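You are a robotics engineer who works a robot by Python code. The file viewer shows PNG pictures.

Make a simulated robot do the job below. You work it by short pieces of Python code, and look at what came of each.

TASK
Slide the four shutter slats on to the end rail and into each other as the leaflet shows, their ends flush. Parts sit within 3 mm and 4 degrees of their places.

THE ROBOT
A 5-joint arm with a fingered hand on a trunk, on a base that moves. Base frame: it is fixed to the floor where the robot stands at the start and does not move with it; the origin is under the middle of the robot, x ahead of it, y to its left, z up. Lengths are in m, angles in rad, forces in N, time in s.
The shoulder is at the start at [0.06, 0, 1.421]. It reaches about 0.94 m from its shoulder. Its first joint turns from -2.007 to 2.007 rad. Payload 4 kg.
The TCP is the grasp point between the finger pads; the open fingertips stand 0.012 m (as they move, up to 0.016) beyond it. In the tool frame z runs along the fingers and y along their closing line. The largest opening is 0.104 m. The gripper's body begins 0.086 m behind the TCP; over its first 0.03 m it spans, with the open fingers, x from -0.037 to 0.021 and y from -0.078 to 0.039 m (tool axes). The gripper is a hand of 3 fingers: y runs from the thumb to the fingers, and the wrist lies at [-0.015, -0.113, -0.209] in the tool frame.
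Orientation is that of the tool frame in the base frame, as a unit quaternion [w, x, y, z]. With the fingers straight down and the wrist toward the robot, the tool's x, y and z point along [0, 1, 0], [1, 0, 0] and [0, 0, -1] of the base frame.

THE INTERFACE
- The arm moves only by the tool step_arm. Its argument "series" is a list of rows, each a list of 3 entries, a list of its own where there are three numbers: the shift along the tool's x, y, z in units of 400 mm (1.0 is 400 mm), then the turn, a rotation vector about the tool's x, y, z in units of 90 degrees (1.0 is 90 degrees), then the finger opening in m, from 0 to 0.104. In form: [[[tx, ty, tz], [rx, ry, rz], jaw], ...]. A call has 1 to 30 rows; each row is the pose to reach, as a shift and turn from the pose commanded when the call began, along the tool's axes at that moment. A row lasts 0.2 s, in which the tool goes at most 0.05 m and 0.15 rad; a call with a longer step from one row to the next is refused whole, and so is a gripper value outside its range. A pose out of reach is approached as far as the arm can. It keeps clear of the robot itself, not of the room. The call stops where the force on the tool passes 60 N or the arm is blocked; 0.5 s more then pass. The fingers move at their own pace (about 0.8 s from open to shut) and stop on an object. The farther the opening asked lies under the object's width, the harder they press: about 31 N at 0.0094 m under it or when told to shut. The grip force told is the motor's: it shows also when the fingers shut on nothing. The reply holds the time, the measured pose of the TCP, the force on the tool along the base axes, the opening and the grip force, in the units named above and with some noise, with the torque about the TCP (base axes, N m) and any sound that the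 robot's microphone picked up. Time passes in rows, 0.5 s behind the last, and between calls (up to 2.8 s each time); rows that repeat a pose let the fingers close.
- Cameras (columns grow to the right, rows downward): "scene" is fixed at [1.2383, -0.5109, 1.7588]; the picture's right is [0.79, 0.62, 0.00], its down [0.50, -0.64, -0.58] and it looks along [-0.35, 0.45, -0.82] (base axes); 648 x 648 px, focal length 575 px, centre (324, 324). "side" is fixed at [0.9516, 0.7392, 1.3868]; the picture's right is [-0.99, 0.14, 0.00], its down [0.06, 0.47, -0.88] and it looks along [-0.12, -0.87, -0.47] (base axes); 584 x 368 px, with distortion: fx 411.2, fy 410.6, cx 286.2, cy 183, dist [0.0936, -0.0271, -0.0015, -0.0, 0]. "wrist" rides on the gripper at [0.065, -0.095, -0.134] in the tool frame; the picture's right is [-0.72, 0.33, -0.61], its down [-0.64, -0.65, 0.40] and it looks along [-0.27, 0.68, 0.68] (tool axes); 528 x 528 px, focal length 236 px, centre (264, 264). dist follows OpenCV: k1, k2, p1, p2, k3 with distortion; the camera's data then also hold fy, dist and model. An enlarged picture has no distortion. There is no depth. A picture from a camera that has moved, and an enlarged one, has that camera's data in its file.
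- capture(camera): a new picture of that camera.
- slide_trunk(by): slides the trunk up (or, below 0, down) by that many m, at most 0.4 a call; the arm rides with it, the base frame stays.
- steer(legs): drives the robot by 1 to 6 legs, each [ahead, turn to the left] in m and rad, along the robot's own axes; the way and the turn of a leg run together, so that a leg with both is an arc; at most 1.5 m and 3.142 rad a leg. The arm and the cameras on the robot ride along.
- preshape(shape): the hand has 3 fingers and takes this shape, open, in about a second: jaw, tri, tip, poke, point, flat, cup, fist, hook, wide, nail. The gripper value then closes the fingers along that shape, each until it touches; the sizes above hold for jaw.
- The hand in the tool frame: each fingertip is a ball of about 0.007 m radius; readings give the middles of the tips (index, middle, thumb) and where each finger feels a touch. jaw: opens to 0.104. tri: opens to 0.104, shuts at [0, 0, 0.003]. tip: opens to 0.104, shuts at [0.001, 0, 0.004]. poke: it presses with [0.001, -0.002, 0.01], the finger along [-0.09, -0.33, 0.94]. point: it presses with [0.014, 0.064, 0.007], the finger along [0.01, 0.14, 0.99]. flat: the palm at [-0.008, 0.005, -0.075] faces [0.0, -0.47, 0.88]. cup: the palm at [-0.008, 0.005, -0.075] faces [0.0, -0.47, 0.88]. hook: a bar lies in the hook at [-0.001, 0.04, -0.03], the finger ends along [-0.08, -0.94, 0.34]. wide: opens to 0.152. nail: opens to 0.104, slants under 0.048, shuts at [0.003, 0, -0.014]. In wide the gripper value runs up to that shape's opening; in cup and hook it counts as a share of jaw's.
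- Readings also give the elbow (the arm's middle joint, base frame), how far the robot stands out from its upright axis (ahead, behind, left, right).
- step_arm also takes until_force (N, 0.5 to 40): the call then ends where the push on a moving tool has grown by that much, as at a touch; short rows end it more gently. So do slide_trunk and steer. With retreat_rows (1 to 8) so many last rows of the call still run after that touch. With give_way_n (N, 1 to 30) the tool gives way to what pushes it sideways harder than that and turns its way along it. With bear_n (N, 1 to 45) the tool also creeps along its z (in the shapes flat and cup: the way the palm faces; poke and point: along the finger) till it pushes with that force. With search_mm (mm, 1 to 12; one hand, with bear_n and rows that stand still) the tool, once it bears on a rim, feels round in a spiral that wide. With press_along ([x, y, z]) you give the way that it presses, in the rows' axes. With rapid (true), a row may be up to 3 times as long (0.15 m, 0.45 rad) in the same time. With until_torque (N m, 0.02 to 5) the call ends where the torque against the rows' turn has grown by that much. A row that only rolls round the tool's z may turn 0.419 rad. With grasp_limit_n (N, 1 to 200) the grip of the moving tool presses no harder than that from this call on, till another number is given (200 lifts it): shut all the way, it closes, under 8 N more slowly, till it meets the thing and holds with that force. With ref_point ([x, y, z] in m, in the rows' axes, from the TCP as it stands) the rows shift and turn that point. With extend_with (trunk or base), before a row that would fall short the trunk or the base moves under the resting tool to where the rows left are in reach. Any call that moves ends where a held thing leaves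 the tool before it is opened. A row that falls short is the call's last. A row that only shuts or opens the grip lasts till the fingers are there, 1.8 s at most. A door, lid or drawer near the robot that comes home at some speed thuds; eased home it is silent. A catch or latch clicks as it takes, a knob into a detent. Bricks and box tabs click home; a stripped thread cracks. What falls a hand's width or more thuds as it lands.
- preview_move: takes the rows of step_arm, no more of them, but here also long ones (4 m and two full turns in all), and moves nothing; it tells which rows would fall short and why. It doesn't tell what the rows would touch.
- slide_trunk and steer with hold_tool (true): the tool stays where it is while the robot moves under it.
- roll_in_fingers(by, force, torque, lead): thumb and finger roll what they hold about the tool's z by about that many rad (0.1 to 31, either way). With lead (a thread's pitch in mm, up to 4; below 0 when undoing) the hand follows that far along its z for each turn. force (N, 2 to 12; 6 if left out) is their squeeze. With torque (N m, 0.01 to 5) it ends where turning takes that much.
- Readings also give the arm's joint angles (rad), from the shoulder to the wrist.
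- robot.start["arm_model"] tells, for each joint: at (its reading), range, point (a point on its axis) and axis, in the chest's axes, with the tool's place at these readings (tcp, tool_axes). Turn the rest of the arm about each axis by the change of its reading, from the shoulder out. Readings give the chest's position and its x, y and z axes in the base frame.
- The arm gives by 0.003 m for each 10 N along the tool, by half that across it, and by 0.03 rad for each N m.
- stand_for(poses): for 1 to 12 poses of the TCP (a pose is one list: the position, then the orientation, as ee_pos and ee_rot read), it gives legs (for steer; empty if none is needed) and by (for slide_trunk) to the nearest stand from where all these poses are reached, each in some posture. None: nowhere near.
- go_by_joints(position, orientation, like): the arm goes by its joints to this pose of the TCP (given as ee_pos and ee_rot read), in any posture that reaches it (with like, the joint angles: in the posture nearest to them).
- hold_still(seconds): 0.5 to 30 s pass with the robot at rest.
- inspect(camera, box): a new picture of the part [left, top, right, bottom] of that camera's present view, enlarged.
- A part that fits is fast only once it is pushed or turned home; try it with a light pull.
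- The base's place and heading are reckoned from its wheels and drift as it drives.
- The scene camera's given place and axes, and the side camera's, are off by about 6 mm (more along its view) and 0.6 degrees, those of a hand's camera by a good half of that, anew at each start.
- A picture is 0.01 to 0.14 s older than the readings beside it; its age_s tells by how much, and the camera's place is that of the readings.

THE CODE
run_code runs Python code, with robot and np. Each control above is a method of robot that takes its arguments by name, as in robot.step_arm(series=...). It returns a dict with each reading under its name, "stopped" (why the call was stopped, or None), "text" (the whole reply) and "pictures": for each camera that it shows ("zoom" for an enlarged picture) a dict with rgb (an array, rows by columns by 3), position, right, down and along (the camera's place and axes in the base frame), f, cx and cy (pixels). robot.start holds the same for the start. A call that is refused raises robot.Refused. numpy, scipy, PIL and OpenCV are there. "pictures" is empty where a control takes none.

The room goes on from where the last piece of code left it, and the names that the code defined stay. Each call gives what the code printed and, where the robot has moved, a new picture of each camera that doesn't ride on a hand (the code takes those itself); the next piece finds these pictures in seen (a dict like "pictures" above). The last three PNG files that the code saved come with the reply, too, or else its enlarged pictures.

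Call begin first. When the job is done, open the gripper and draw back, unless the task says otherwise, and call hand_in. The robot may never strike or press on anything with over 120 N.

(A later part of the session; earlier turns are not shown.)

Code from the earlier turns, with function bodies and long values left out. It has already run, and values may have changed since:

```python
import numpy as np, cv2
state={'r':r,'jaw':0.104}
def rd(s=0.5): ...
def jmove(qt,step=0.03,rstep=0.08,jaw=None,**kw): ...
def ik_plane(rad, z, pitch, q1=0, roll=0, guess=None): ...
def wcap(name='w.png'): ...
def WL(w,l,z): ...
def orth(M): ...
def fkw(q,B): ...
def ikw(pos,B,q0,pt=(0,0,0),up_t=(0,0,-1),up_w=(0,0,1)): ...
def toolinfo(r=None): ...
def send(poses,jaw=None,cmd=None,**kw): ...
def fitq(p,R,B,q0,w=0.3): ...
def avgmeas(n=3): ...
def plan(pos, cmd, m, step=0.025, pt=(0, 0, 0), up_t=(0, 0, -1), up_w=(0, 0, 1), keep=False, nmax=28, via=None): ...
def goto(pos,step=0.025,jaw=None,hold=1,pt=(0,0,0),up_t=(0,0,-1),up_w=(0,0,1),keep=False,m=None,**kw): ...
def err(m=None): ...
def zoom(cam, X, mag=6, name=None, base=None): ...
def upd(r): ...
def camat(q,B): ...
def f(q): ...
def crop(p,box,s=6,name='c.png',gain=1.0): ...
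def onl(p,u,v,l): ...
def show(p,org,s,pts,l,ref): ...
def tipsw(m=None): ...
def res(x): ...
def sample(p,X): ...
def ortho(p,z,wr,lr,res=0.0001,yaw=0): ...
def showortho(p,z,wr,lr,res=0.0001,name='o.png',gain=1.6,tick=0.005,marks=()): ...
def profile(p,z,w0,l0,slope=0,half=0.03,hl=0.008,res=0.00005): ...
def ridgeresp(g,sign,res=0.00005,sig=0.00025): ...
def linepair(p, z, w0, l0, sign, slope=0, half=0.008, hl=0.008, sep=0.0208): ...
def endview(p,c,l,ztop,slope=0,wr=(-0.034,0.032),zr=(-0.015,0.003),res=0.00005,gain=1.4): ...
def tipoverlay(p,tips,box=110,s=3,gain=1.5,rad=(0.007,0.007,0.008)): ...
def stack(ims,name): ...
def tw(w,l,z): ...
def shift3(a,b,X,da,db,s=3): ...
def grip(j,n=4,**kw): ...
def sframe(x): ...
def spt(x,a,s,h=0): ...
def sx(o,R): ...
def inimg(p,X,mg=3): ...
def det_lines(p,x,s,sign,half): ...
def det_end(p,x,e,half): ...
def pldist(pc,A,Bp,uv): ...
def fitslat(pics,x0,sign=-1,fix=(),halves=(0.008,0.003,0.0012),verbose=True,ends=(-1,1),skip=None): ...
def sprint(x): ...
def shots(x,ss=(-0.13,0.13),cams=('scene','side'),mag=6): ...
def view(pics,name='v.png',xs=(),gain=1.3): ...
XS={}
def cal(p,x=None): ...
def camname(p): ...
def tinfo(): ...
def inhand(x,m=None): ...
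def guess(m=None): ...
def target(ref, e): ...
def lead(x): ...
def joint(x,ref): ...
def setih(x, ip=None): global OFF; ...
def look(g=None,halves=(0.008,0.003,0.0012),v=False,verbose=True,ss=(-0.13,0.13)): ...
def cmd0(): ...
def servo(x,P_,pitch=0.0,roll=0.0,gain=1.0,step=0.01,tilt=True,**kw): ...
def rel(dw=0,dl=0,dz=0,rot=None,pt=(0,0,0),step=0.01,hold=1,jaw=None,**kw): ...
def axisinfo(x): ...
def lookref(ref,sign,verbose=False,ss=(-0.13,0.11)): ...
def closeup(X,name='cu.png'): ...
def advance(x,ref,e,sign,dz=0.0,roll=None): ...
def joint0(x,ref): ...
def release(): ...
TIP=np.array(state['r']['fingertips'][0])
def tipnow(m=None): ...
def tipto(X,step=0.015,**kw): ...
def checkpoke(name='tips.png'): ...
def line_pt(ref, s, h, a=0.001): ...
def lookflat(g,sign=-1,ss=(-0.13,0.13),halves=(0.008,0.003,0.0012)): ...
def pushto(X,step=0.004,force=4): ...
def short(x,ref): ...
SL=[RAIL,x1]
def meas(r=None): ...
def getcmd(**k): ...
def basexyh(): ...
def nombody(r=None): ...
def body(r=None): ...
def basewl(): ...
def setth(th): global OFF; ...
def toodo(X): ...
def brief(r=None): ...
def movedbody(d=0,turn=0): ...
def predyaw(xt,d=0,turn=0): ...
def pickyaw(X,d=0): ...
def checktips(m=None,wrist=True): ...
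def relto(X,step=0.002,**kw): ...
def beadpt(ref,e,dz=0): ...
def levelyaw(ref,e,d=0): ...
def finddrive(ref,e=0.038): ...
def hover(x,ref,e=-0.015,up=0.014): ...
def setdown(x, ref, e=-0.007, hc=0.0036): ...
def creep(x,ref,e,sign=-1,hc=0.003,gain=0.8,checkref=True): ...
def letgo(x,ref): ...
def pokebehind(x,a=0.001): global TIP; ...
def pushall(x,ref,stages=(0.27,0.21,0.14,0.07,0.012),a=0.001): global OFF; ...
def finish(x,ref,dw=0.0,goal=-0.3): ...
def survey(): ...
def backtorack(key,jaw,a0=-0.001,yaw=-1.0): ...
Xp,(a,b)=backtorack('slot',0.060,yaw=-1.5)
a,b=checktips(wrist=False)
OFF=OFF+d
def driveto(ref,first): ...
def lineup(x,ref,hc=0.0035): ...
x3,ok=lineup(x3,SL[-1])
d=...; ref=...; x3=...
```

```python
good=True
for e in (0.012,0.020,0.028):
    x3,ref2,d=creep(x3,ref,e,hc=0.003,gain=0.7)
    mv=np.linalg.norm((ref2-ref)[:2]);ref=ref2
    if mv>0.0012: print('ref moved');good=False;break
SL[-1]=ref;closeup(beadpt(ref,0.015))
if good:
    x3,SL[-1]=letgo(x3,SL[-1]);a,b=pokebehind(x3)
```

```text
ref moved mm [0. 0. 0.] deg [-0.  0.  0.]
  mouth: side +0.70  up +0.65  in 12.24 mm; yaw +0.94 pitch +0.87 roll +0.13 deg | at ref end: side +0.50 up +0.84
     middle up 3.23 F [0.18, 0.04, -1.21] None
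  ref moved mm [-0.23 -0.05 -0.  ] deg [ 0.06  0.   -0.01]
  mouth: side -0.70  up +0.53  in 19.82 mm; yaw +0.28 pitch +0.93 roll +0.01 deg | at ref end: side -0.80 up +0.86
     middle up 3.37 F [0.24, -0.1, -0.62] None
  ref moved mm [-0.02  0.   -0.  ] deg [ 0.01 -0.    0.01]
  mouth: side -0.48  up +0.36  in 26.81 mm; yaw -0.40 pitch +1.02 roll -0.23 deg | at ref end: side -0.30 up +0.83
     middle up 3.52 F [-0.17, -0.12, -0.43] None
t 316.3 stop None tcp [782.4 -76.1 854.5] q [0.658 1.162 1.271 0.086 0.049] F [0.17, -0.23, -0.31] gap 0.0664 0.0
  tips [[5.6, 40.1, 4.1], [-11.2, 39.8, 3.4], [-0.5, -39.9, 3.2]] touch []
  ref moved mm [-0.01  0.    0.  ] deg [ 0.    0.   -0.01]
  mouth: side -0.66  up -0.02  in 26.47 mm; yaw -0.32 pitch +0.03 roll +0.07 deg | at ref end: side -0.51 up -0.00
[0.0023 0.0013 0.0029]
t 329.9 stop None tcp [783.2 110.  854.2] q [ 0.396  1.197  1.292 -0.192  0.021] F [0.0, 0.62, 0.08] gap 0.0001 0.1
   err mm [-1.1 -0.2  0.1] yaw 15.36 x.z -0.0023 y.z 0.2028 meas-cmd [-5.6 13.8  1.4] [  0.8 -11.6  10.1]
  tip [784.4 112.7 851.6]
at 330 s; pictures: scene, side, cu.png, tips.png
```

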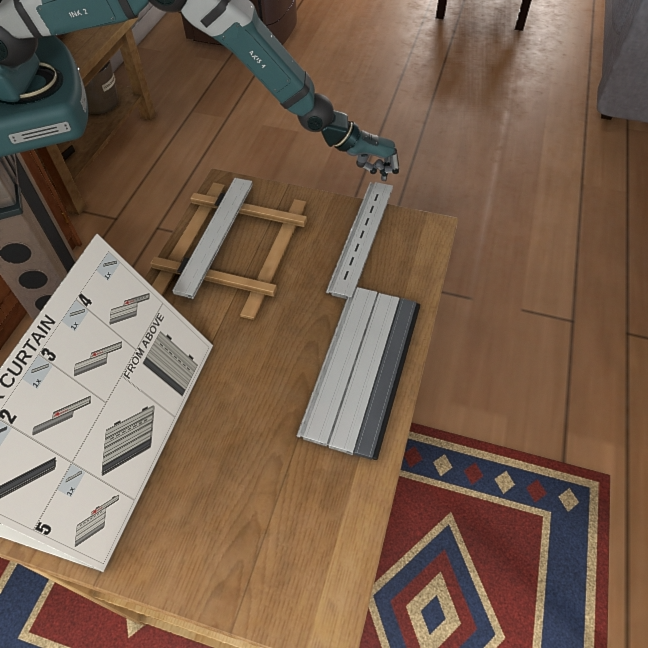

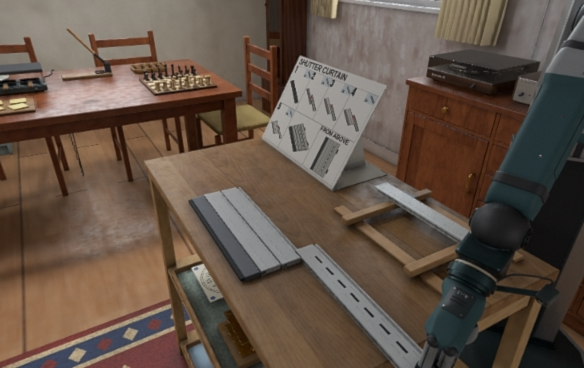

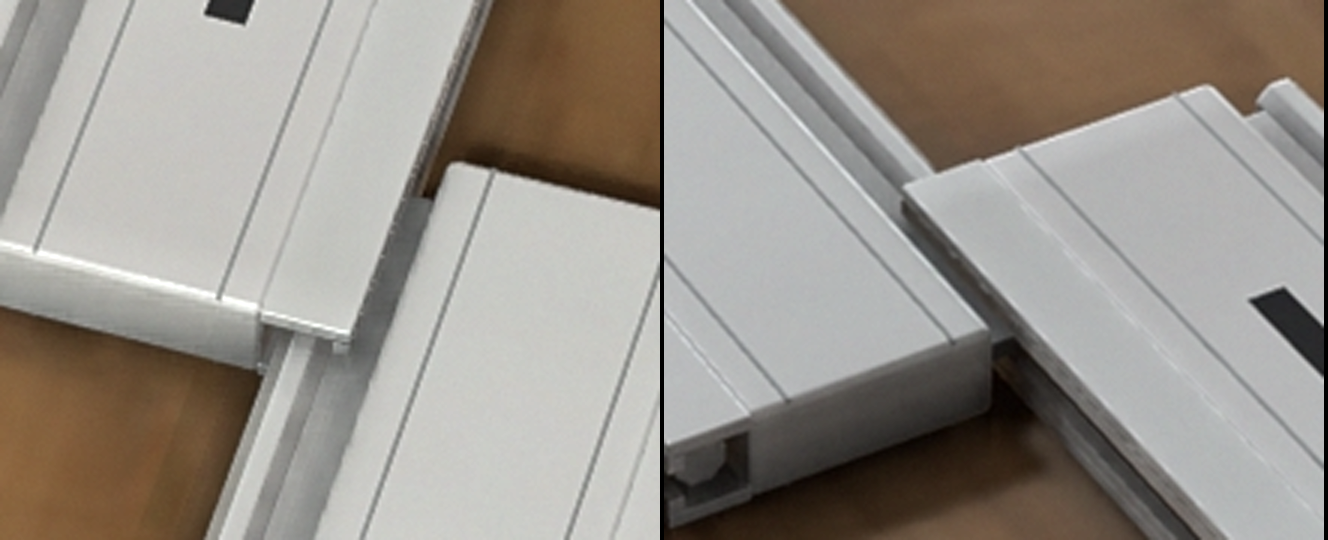

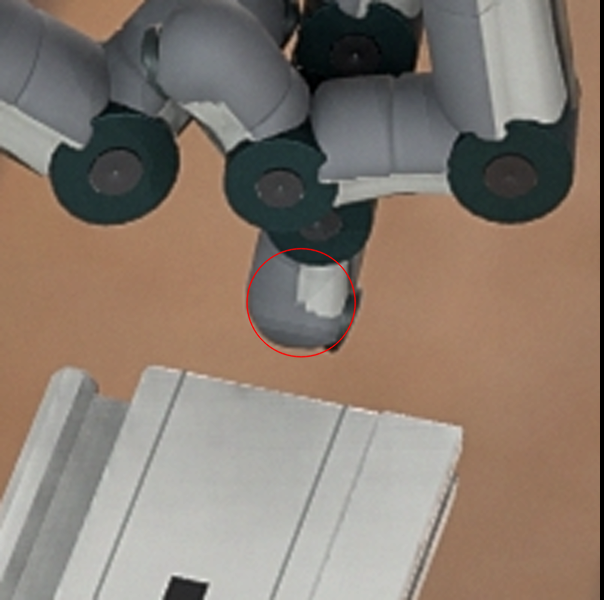

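```python
OFF=OFF+WL(0.0005,0.0005,0.0005)
x3,SL[-1],ok=pushall(x3,SL[-1],stages=(0.28,0.215,0.145,0.075,0.012))
if ok:
    SL[0]=lookflat(SL[0],sign=+1);x3=finish(x3,SL[-1]);SL.append(x3)
    rel(0,8,1,pt=TIP,step=0.003);rel(0,10,70,pt=TIP,step=0.012);rd();survey();view(state['pics'])
else: checkpoke()
```

```text
err mm [ 0.1  1.  -0.3] yaw 12.22 x.z -0.0028 y.z 0.2083 meas-cmd [-5.3 14.9  1.4] [ -0.2 -13.5   4.8]
  ref moved mm [0. 0. 0.] deg [0. 0. 0.]
  mouth: side +0.27  up +0.20  in 55.70 mm; yaw -0.27 pitch -0.05 roll +0.06 deg | at ref end: side +0.53 up +0.16
     L drift 0.4 F [-0.19, 0.31, 0.25]
   err mm [ 1.7 -2.6  0.9] yaw 6.42 x.z 0.0012 y.z 0.205 meas-cmd [-3.6 12.3  2.5] [  1.7 -13.3  10.6]
  ref moved mm [0.02 0.   0.  ] deg [-0.01 -0.    0.  ]
  mouth: side +0.59  up +0.15  in 123.30 mm; yaw -0.30 pitch -0.04 roll +0.04 deg | at ref end: side +1.25 up +0.07
     L drift 1.4 F [-0.22, 0.35, -0.13]
   err mm [ 0.9 -0.1 -0.5] yaw 1.1 x.z -0.0014 y.z 0.208 meas-cmd [-2.8 12.2  1.4] [  0.7 -14.2   7.1]
  ref moved mm [0.05 0.   0.  ] deg [-0.02 -0.   -0.01]
  mouth: side +0.80  up +0.07  in 192.00 mm; yaw -0.15 pitch -0.00 roll +0.03 deg | at ref end: side +1.29 up +0.06
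     L drift 0.2 F [-0.03, 0.21, 0.3]
   err mm [0.9 0.5 0.3] yaw -4.81 x.z 0.0025 y.z 0.2054 meas-cmd [-2.  12.7  2.1] [  1.9 -11.3   7.1]
  ref moved mm [ 0.09 -0.   -0.  ] deg [-0.03  0.   -0.  ]
  mouth: side +0.35  up +0.16  in 261.32 mm; yaw -0.09 pitch -0.02 roll +0.04 deg | at ref end: side +0.75 up +0.05
     L drift 0.3 F [-0.16, -0.14, -0.15]
   err mm [ 2.2 -1.5  1. ] yaw -10.0 x.z 0.0031 y.z 0.2068 meas-cmd [ 0.3 11.1  2.9] [ 2.1 -8.7  8.5]
  ref moved mm [ 0.04 -0.    0.  ] deg [-0.01  0.    0.01]
  mouth: side -0.29  up +0.07  in 325.77 mm; yaw -0.12 pitch -0.01 roll +0.02 deg | at ref end: side +0.41 up -0.01
     L drift 0.8 F [-0.08, -0.1, 0.39]
  short of the rail end 11.56
  short of the rail end 2.29
  short of the rail end 1.49
  short of the rail end 0.22
rail [ 917.57 -385.85  853.68] [-0.17  0.03  0.08]
slat 1 side +0.65 along -0.97 up -0.10 [ 0.23 -0.02 -0.05]
slat 2 side +0.10 along +0.28 up -0.08 [ 0.05  0.01 -0.03]
slat 3 side -0.01 along +0.26 up +0.00 [-0.04 -0.02 -0.04]
at 359 s; pictures: scene, side, v.png
```

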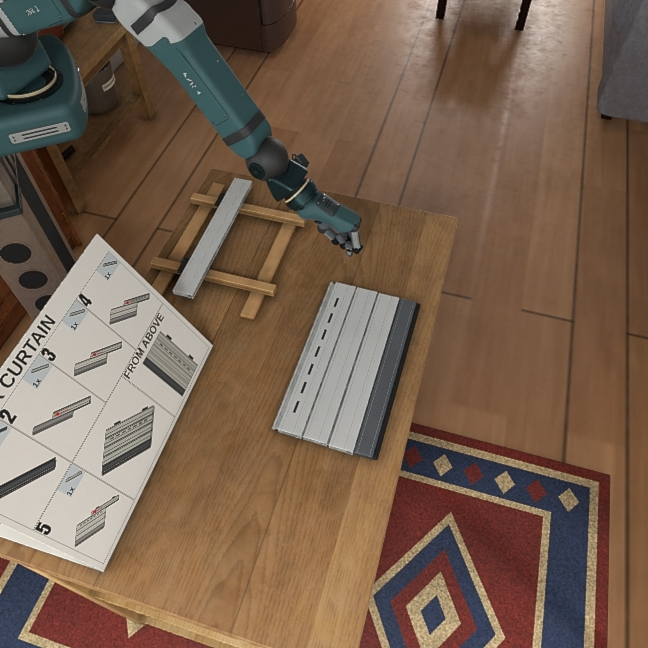

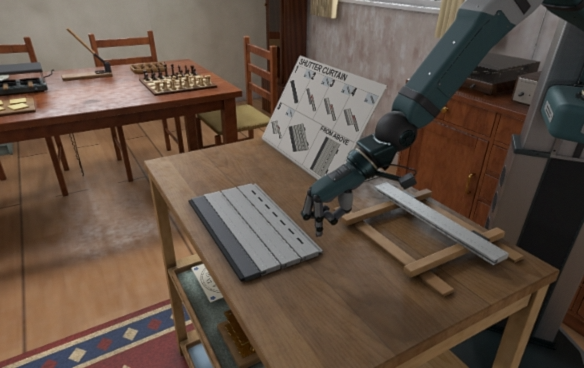

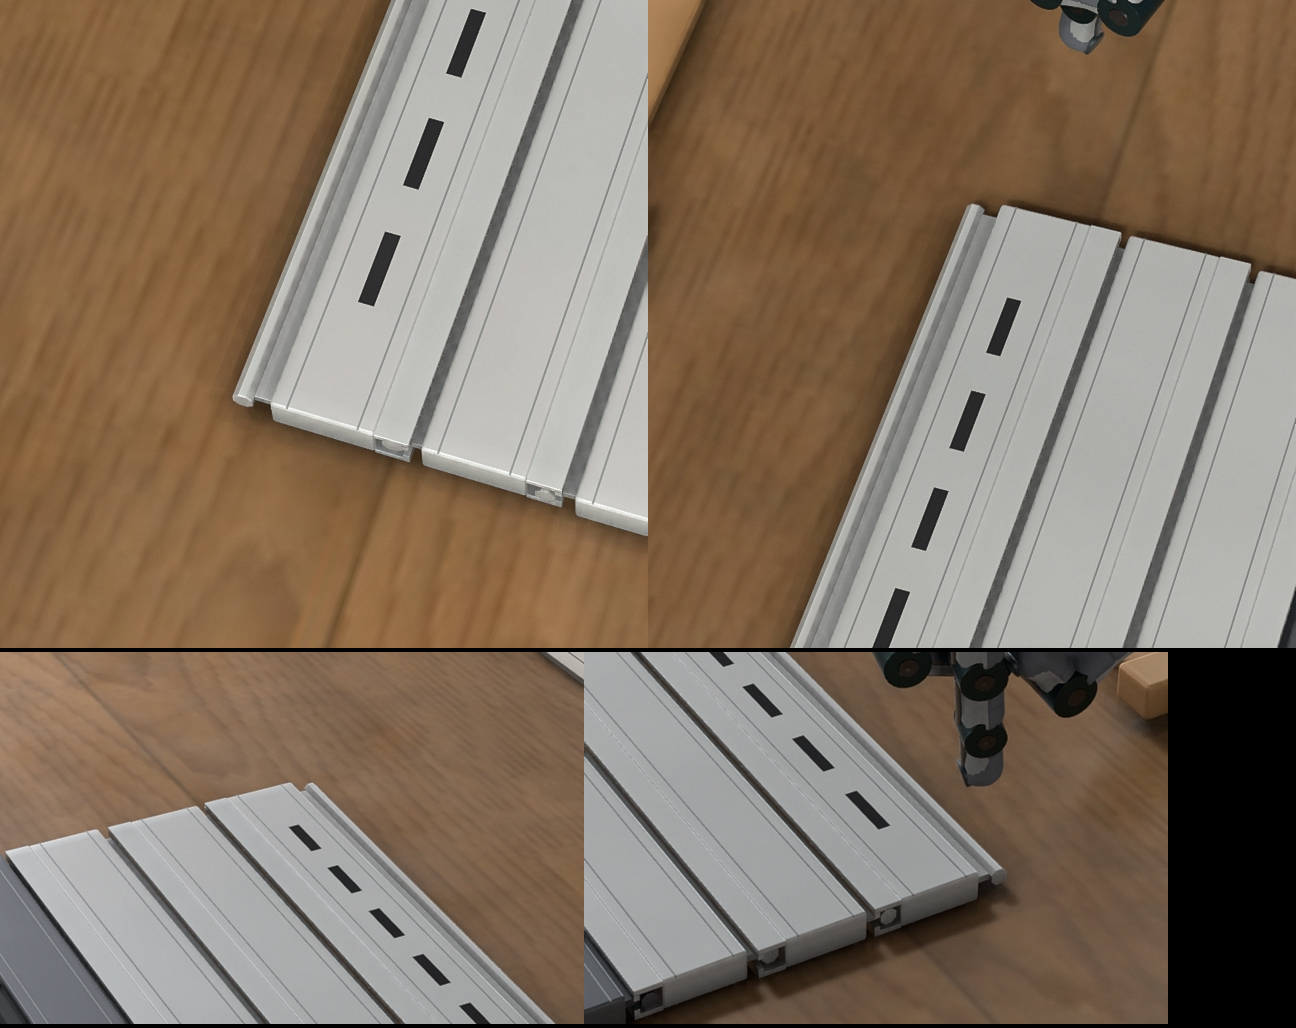

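```python
zr=zoom('scene',WL(0.66,-0.08,0.86));showortho(zr,0.865,(0.60,0.72),(-0.13,-0.02),res=0.0002,name='o.png',gain=1.3)
Xp,(a,b)=backtorack('tab',0.050,a0=0.0053,yaw=-1.5)
```

```text
drive -0.16789054094055209
[-0.0758 -0.2629  0.6788]
t 371.1 stop None tcp [ 488.8 -180.4  894.7] q [ 0.658  0.773  2.018 -0.279  0.024] F [0.23, 0.25, 0.28] gap 0.0501 0.1
   err mm [-1.8 -0.6 -0.2] yaw -0.03 x.z -0.0006 y.z -0.0044 meas-cmd [-2.9 14.7  2.2] [  3.9 -12.5  10.3]
  tips [[5.8, 32.2, 4.0], [-10.6, 31.8, 3.7], [0.0, -33.6, 3.0]] touch []
tips [array([ 521. , -174.6,  890.5]), array([ 520.6, -191. ,  890.9]), array([ 455.2, -180.4,  891.8])]
at 371 s; pictures: scene, side, o.png, tips.png
```

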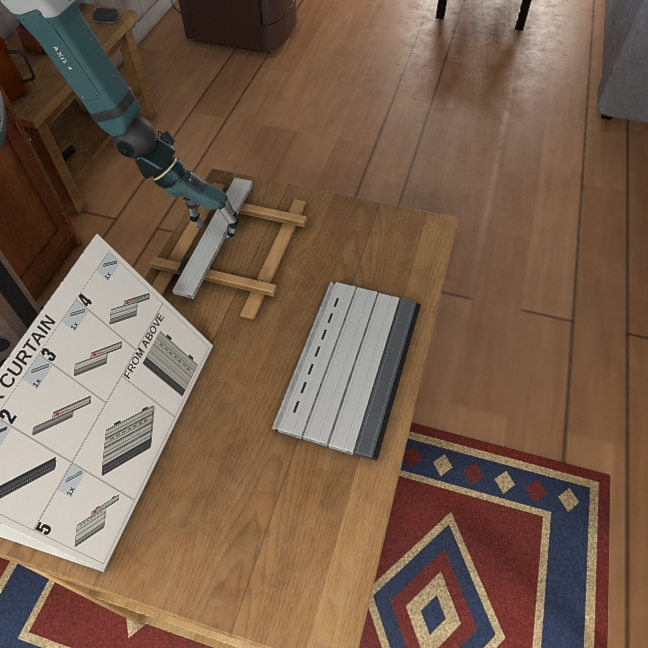

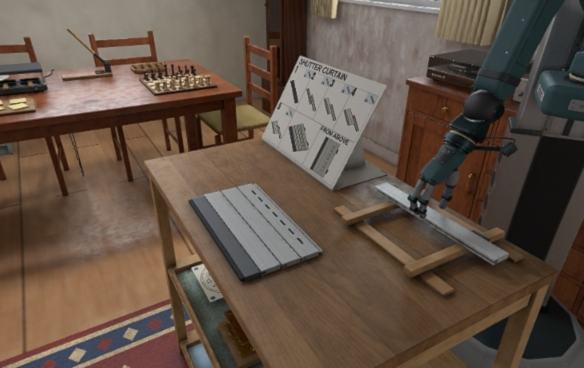

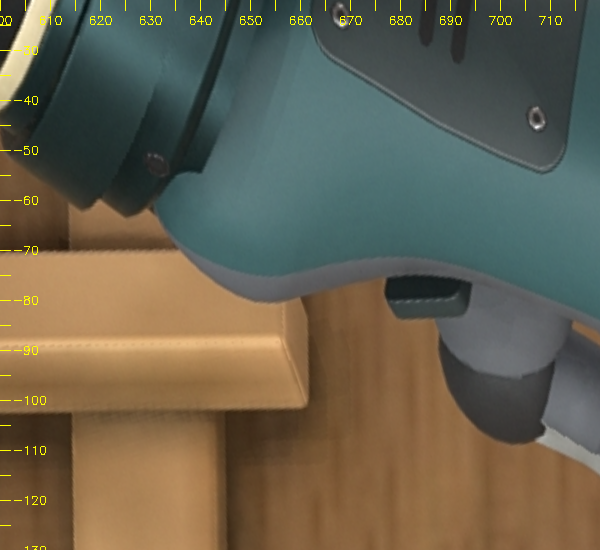

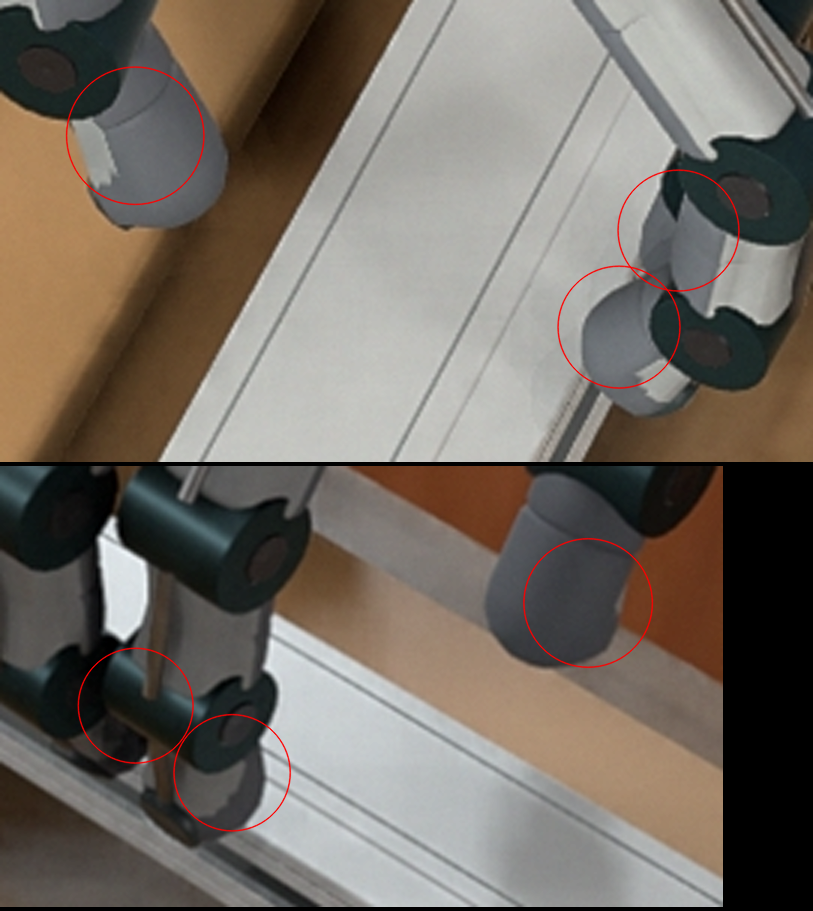

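```python
d=shift3(a,b,(tipsw()+OFF).mean(0),(24,23),(-32,5));OFF=OFF+d
Xp=spt(XS['tab'],0.0053,0.0015)
relto(Xp+[0,0,0.012],step=0.002);rd()
relto(Xp+[0,0,0.002],step=0.002,until_force=3);rd();brief();tinfo();a,b=checktips(wrist=False)
```

```text
shift wl mm [ 3.55 -1.79 -0.74] [0.16 0.16]
  rel [-1.8  3.4 -5. ]
  rel [-0.3  1.  -9.7]
t 374.9 stop None tcp [ 491.3 -177.9  879.6] q [ 0.649  0.81   2.011 -0.311  0.033] F [0.12, -0.69, -0.43] gap 0.0501 0.1
  tips [[5.8, 32.2, 4.0], [-10.6, 31.8, 3.7], [0.0, -33.6, 3.0]] touch []
tips [array([ 523.5, -172. ,  875.4]), array([ 523.1, -188.4,  875.7]), array([ 457.7, -178.1,  876.7])]
at 375 s; pictures: scene, side, tips.png
```

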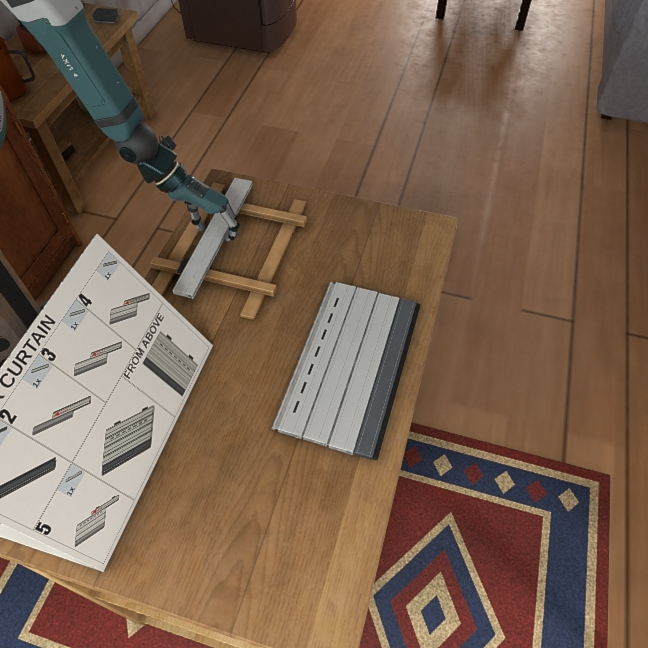

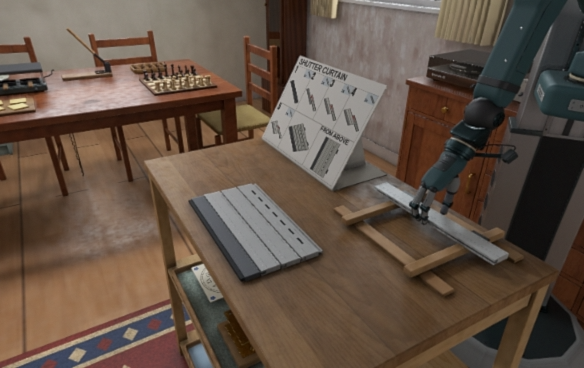

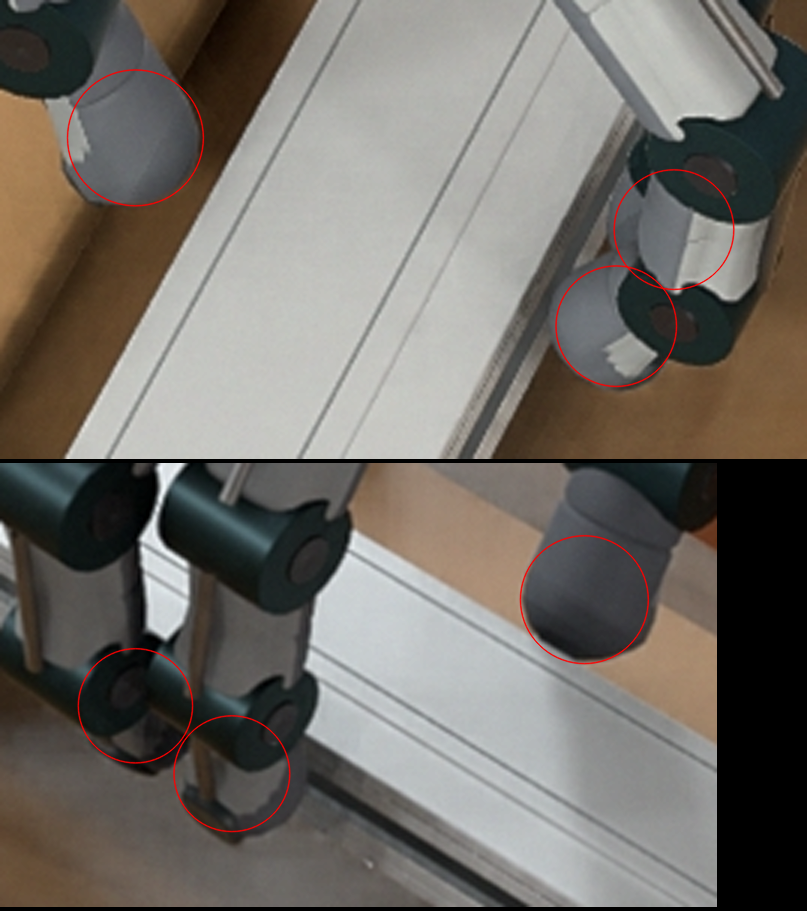

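```python
d=shift3(a,b,(tipsw()+OFF).mean(0),(-4,0),(7,1));OFF=OFF+d
relto(Xp+[0,0,-0.0016],step=0.001,until_force=3);rd();brief()
grip(0.027,n=8,grasp_limit_n=8);rd();brief();tinfo()
x4=lookflat(XS['tab']);sprint(x4);inhand(x4);state['ip']=state['ih'][0].copy()
if abs(x4[5])<np.radians(1.5) and state['r']['finger_gap']>0.034:
    rel(0,0,50,step=0.006);rd(1.5);brief();tinfo();x4=look();print('drive',finddrive(SL[-1]))
```

```text
shift wl mm [-0.79  0.28 -0.34] [0.15 0.15]
  rel [ 0.1 -1.1 -3.9]
t 377.0 stop None tcp [ 490.6 -179.6  873.6] q [ 0.653  0.822  2.005 -0.316  0.03 ] F [0.02, -0.47, 0.18] gap 0.0501 0.0
t 379.4 stop None tcp [ 490.5 -179.5  873.6] q [ 0.653  0.822  2.005 -0.316  0.03 ] F [0.07, 0.09, 0.17] gap 0.0365 8.2
  tips [[6.5, 24.7, 4.0], [-10.5, 26.5, 4.4], [0.3, -28.1, 2.7]] touch [[6.1, 19.9, 4.0], [-10.5, 19.5, 3.0], [-0.4, -22.0, 1.6]]
  centre [ 484.73 -180.31  877.03] yaw/pitch/roll deg [ 1.62 -0.    0.47] | -L end [ 489.49 -348.74  877.03] +L end [479.97 -11.88 877.03]
  in hand [-0.8 -5.8 -3.4] [-0.13 -0.69  1.33]
t 383.1 stop None tcp [ 490.3 -177.5  924.1] q [ 0.651  0.688  2.044 -0.22   0.031] F [0.12, 0.01, -0.7] gap 0.0365 8.5
  tips [[6.5, 24.7, 4.0], [-10.5, 26.5, 4.4], [0.3, -28.1, 2.7]] touch [[5.6, 20.4, 3.9], [-11.6, 19.2, 3.0], [-0.1, -22.3, 3.0]]
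  fit {'scene lines': (46, 0.02), 'scene end-1': (1, 0.74), 'scene end+1': (1, 0.11), 'side lines': (34, 0.03), 'side end-1': (1, 0.59), 'side end+1': (1, 0.23)}
  centre [ 485.15 -178.85  926.56] yaw/pitch/roll deg [ 1.34 -0.63  0.68] | -L end [ 489.09 -347.3   928.42] +L end [481.2  -10.41 924.7 ]
drive 0.17622170880411586
at 383 s; pictures: scene, side, 1458_zoom.png, 1459_zoom.png, 1460_zoom.png
```

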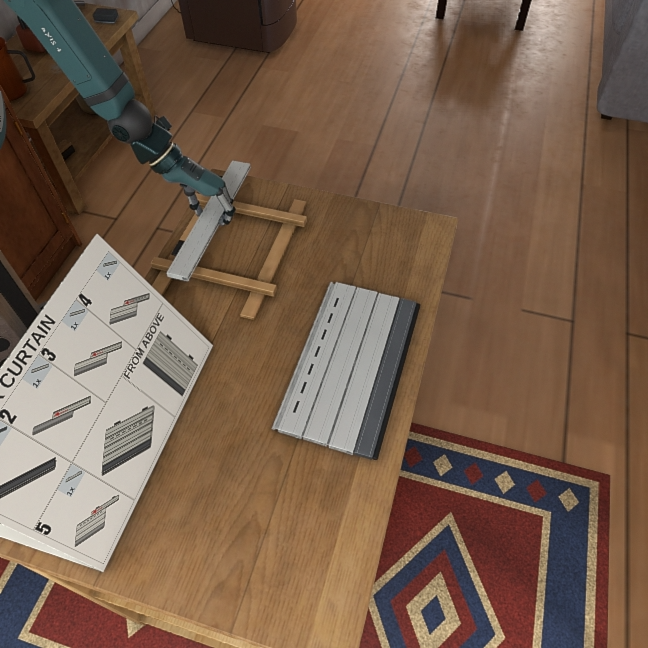

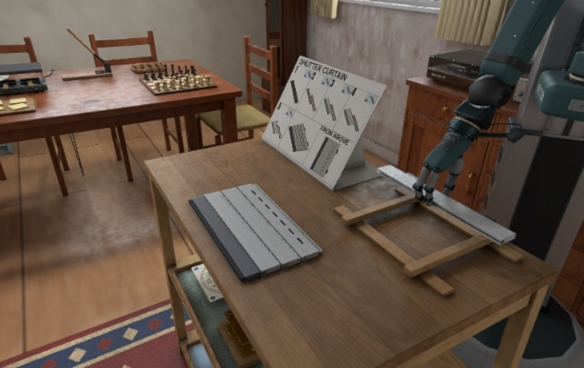

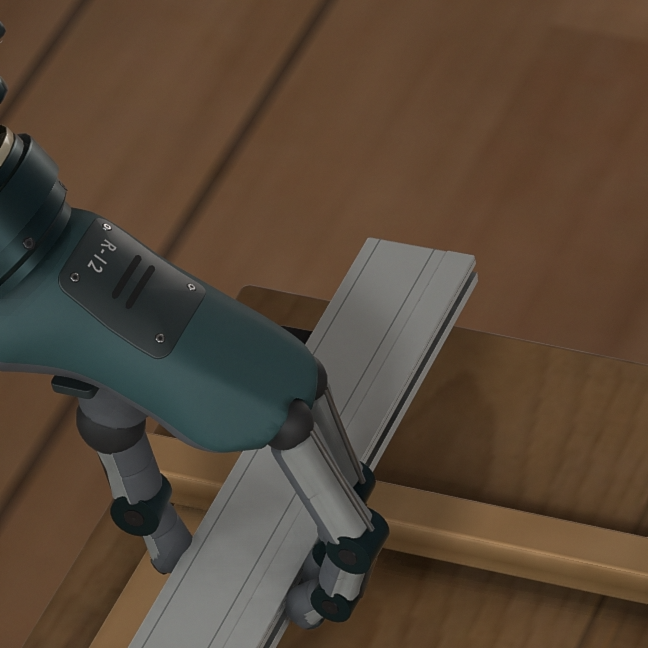

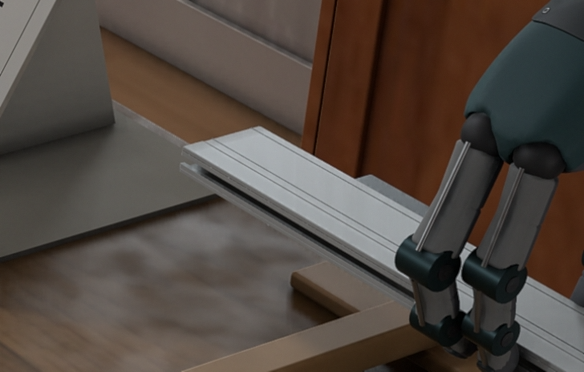

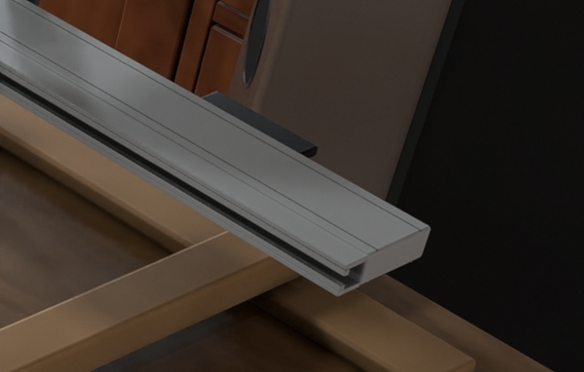

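```python
rel(0,0,-42,step=0.006);rd();rel(0,0,-(guess()[2]-0.8772)*1000,step=0.001,until_force=2);rd();brief()
r=upd(robot.step_arm(series=[[[0,0,0],[0,0,0],j] for j in (0.036,0.040,0.044,0.048,0.048)]));state['jaw']=0.048
x4=lookflat(XS['tab']);sprint(x4);XS['tab']=x4
relto(spt(x4,0.0053,0.003)+[0,0,-0.0010],step=0.001);rd();brief()
grip(0.027,n=8,grasp_limit_n=8);rd();brief();tinfo()
x4=lookflat(XS['tab']);sprint(x4);inhand(x4);state['ip']=state['ih'][0].copy()
if abs(x4[5])<np.radians(1.5) and state['r']['finger_gap']>0.034:
    rel(0,0,50,step=0.006);rd(1.5);brief();tinfo();x4=look();print('drive',finddrive(SL[-1]))
```

```text
t 388.4 stop None tcp [ 492.5 -179.3  872.4] q [ 0.651  0.822  2.009 -0.323  0.028] F [0.02, 0.09, -0.02] gap 0.0375 7.6
  centre [ 485.07 -179.56  876.92] yaw/pitch/roll deg [ 1.8  -0.    0.07] | -L end [ 490.36 -347.97  876.93] +L end [479.78 -11.14 876.91]
  rel [-2.5  2.9  4.1]
t 392.0 stop None tcp [ 488.3 -176.8  876.6] q [ 0.646  0.81   2.019 -0.321  0.026] F [-0.02, 0.02, 0.39] gap 0.0464 0.0
t 394.9 stop None tcp [ 488.3 -176.9  876.4] q [ 0.646  0.81   2.019 -0.321  0.026] F [-0.03, -0.32, -0.05] gap 0.0377 7.9
  tips [[5.7, 24.5, 3.9], [-11.0, 24.9, 3.8], [-0.3, -28.3, 3.1]] touch [[6.0, 18.4, 4.2], [-11.0, 18.3, 3.9], [0.0, -22.4, 2.5]]
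  centre [ 481.15 -179.29  877.1 ] yaw/pitch/roll deg [ 0.36  0.01 -0.31] | -L end [ 482.2  -347.79  877.08] +L end [480.1  -10.8  877.12]
  in hand [-2.3 -7.2 -0.7] [-0.09  0.25 -0.34]
t 398.9 stop None tcp [ 489.2 -175.6  925.2] q [ 0.646  0.677  2.056 -0.223  0.026] F [-0.09, -0.15, -0.79] gap 0.0363 8.1
  tips [[5.7, 24.5, 3.9], [-11.4, 24.1, 4.0], [-0.3, -28.3, 3.1]] touch [[6.0, 19.6, 4.1], [-11.4, 19.4, 4.1], [-0.6, -22.3, 3.4]]
  fit {'scene lines': (44, 0.02), 'scene end-1': (1, 0.42), 'scene end+1': (1, 0.16), 'side lines': (34, 0.04), 'side end-1': (1, 0.74), 'side end+1': (1, 0.28)}
  centre [ 481.66 -179.46  926.17] yaw/pitch/roll deg [1.14 0.01 0.44] | -L end [ 485.02 -347.92  926.15] +L end [478.29 -10.99 926.2 ]
drive 0.1697883503132496
at 399 s; pictures: scene, side, 1498_zoom.png, 1499_zoom.png, 1500_zoom.png
```

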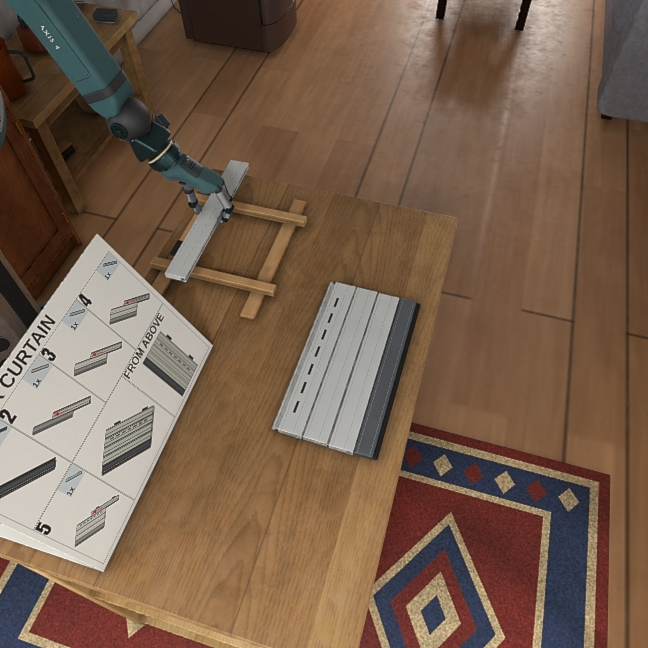

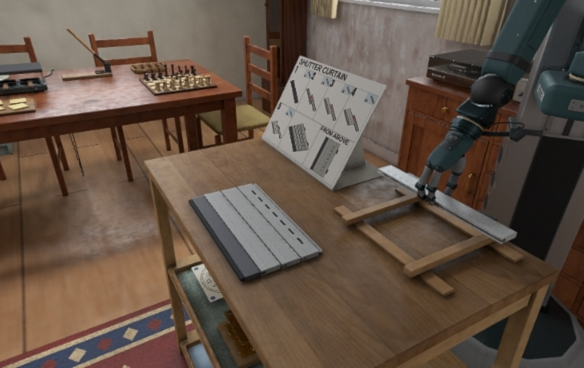

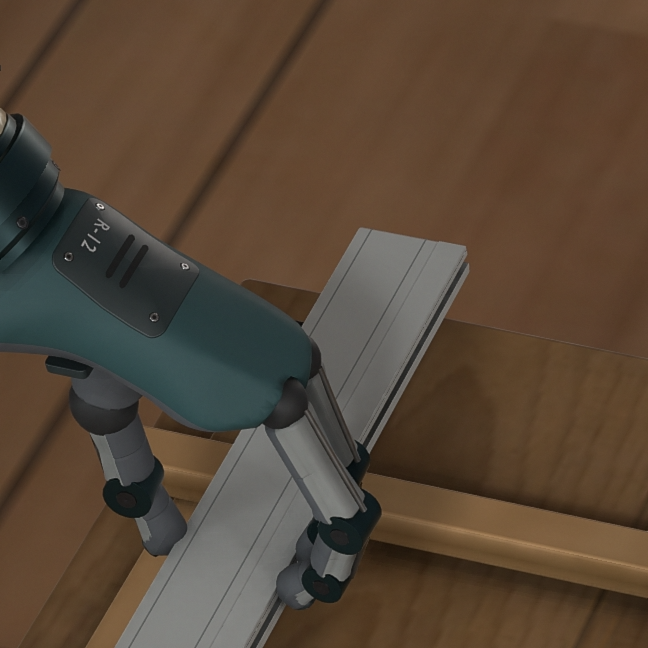

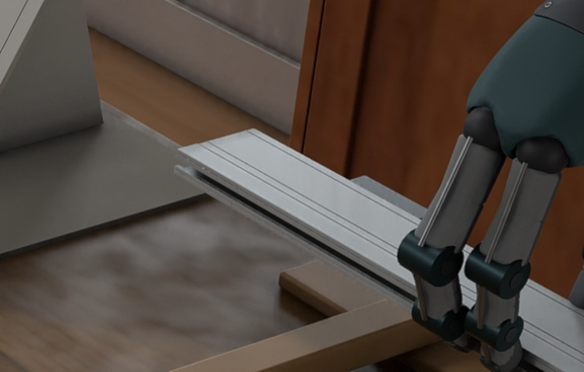

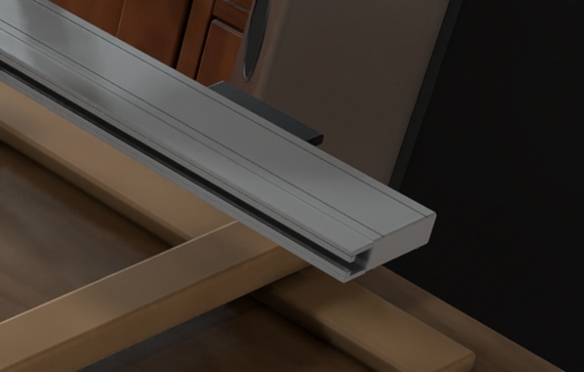

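```python
upd(robot.steer(legs=[[0.150,0]]));rd(1);print(basewl());tinfo()
x4=look(halves=(0.014,0.004,0.0012));print('left',finddrive(SL[-1],0.034))
servo(x4,beadpt(SL[-1],-0.015,0.07),pitch=np.radians(0.9),roll=0,step=0.015);rd()
servo(guess(),beadpt(SL[-1],-0.015,0.03),tilt=False,step=0.008);rd(1);brief()
x4=look(v=True);joint(x4,SL[-1])
```

```text
[ 0.0488 -0.171   0.6818]
  tips [[5.2, 24.6, 3.8], [-11.4, 24.1, 4.0], [-0.3, -28.3, 3.1]] touch [[5.0, 20.1, 4.1], [-11.5, 19.0, 4.2], [-0.1, -24.2, 3.2]]
  fit {'scene lines': (46, 0.02), 'scene end-1': (1, 1.31), 'scene end+1': (1, 1.12), 'side lines': (30, 0.04), 'side end-1': (1, 0.26), 'side end+1': (1, 0.19)}
  centre [600.12 -83.42 926.34] yaw/pitch/roll deg [-0.24  0.08  0.2 ] | -L end [ 599.41 -251.92  926.09] +L end [600.83  85.07 926.58]
left -0.006893099230062198
t 407.4 stop None tcp [738.7 -29.7 885.4] q [0.578 1.012 1.477 0.021 0.052] F [-0.13, -0.05, -0.8] gap 0.0374 8.0
  fit {'scene lines': (46, 0.02), 'scene end-1': (1, 0.06), 'scene end+1': (1, 0.28), 'side lines': (28, 0.05), 'side end-1': (1, 0.97)}
  centre [731.17 -33.6  886.73] yaw/pitch/roll deg [3.33 0.83 0.1 ] | -L end [ 740.95 -201.79  884.29] +L end [721.39 134.6  889.16]
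  mouth: side +2.39  up +30.83  in -16.07 mm; yaw +3.54 pitch +0.82 roll +0.06 deg
at 407 s; pictures: scene, side, v.png
```

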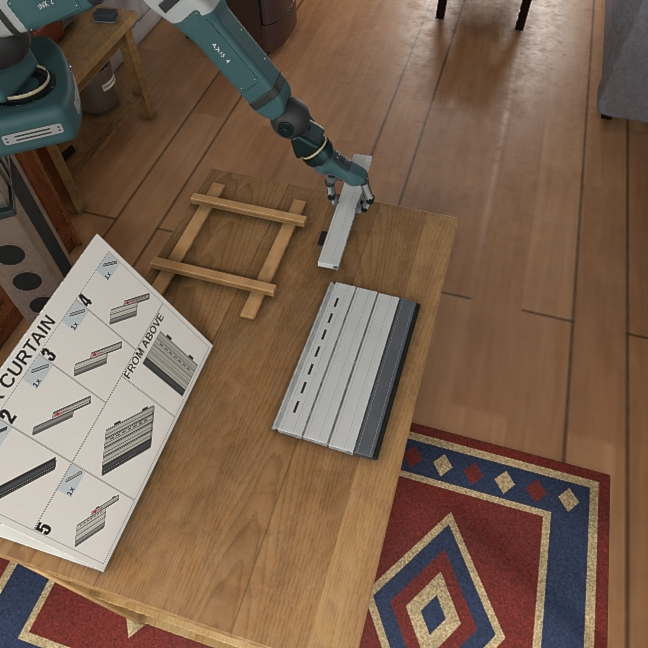

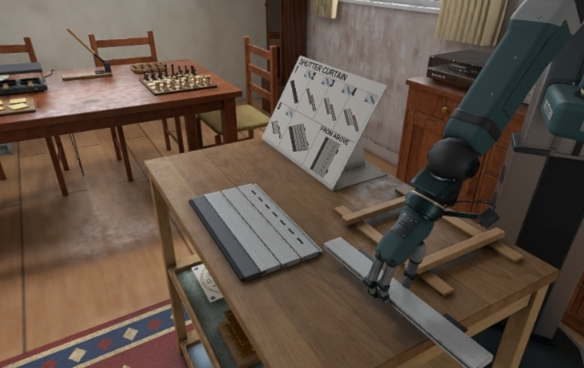

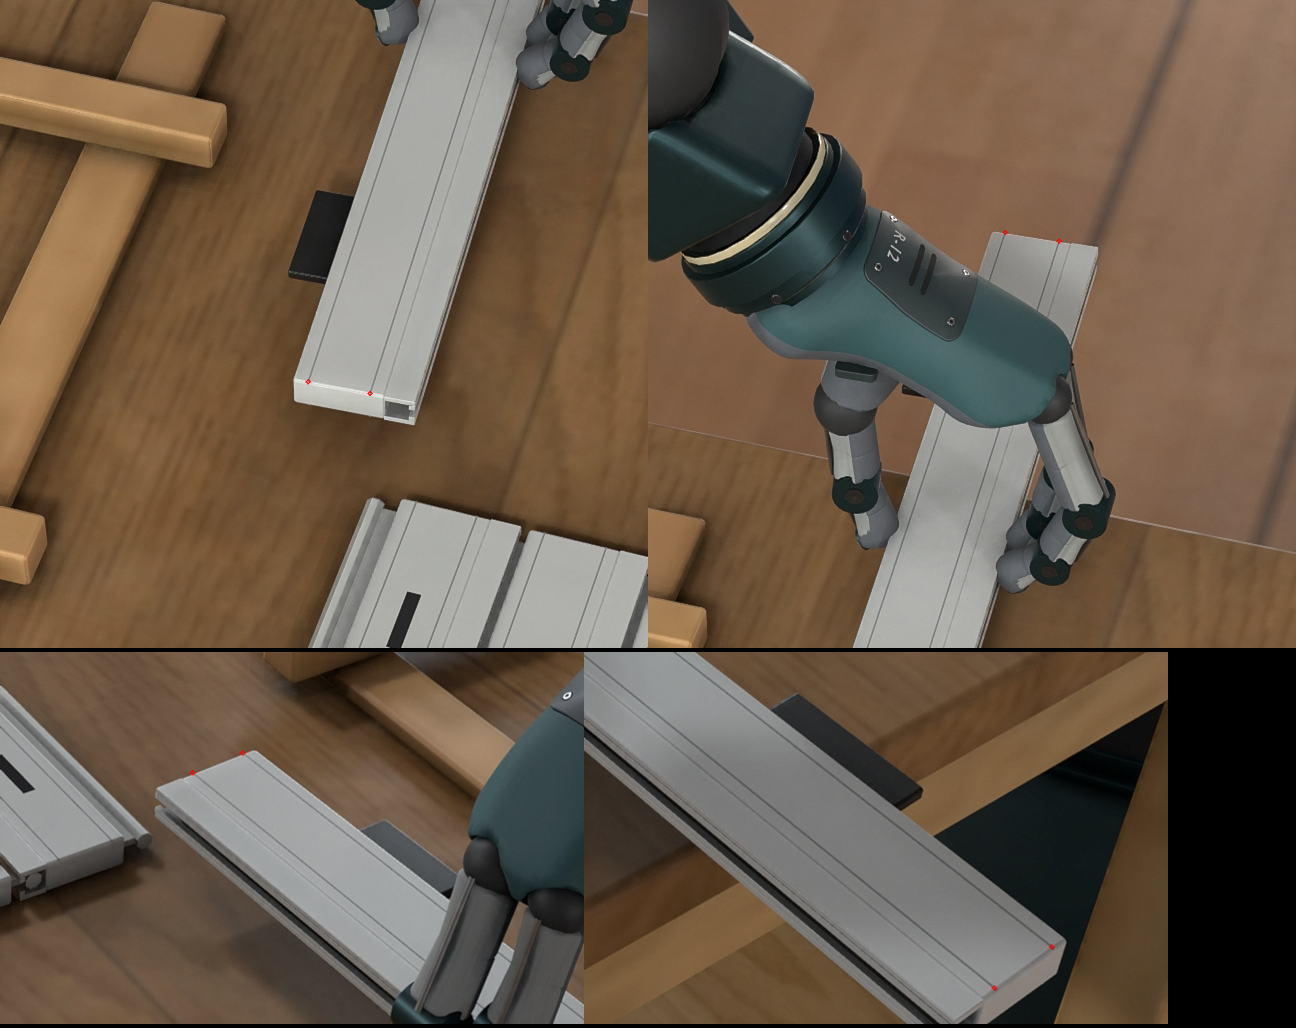

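```python
servo(x4,beadpt(SL[-1],-0.010,0.004),tilt=False,step=0.004);rd(1)
x4=look(verbose=False);joint(x4,SL[-1])
x4=setdown(x4,SL[-1],e=-0.006,hc=0.0022)
x4,ok=lineup(x4,SL[-1],hc=0.002)
if ok:
    x4,ref,d=creep(x4,SL[-1],0.005,hc=0.0017);closeup(beadpt(ref,0))
```

```text
mouth: side +1.04  up +6.07  in -10.06 mm; yaw +3.34 pitch +0.71 roll +0.06 deg
t 412.0 stop None tcp [737.4 -40.8 855.1] q [ 0.592  1.084  1.445 -0.017  0.051] F [0.26, -0.09, -0.56] gap 0.0373 7.9
  mouth: side -2.94  up +1.43  in -6.96 mm; yaw +1.73 pitch +0.12 roll -0.07 deg
  middle above table 1.79
  tips [[6.5, 25.2, 4.4], [-10.5, 24.1, 4.1], [0.0, -27.7, 2.6]] touch [[5.8, 20.4, 3.9], [-10.9, 19.5, 4.2], [-0.6, -22.8, 3.6]]
  mouth: side +0.06  up -0.09  in -2.02 mm; yaw +2.07 pitch +0.58 roll -0.41 deg
     middle up 1.76 F [-0.14, -0.07, -0.74] None
  ref moved mm [ 0.2  -0.02 -0.  ] deg [-0.06  0.    0.02]
  mouth: side +1.22  up -0.07  in 5.07 mm; yaw +1.56 pitch +0.62 roll -0.46 deg | at ref end: side +1.08 up -0.01
     middle up 1.92 F [0.16, 0.08, -0.07] None
at 417 s; pictures: scene, side, cu.png
```

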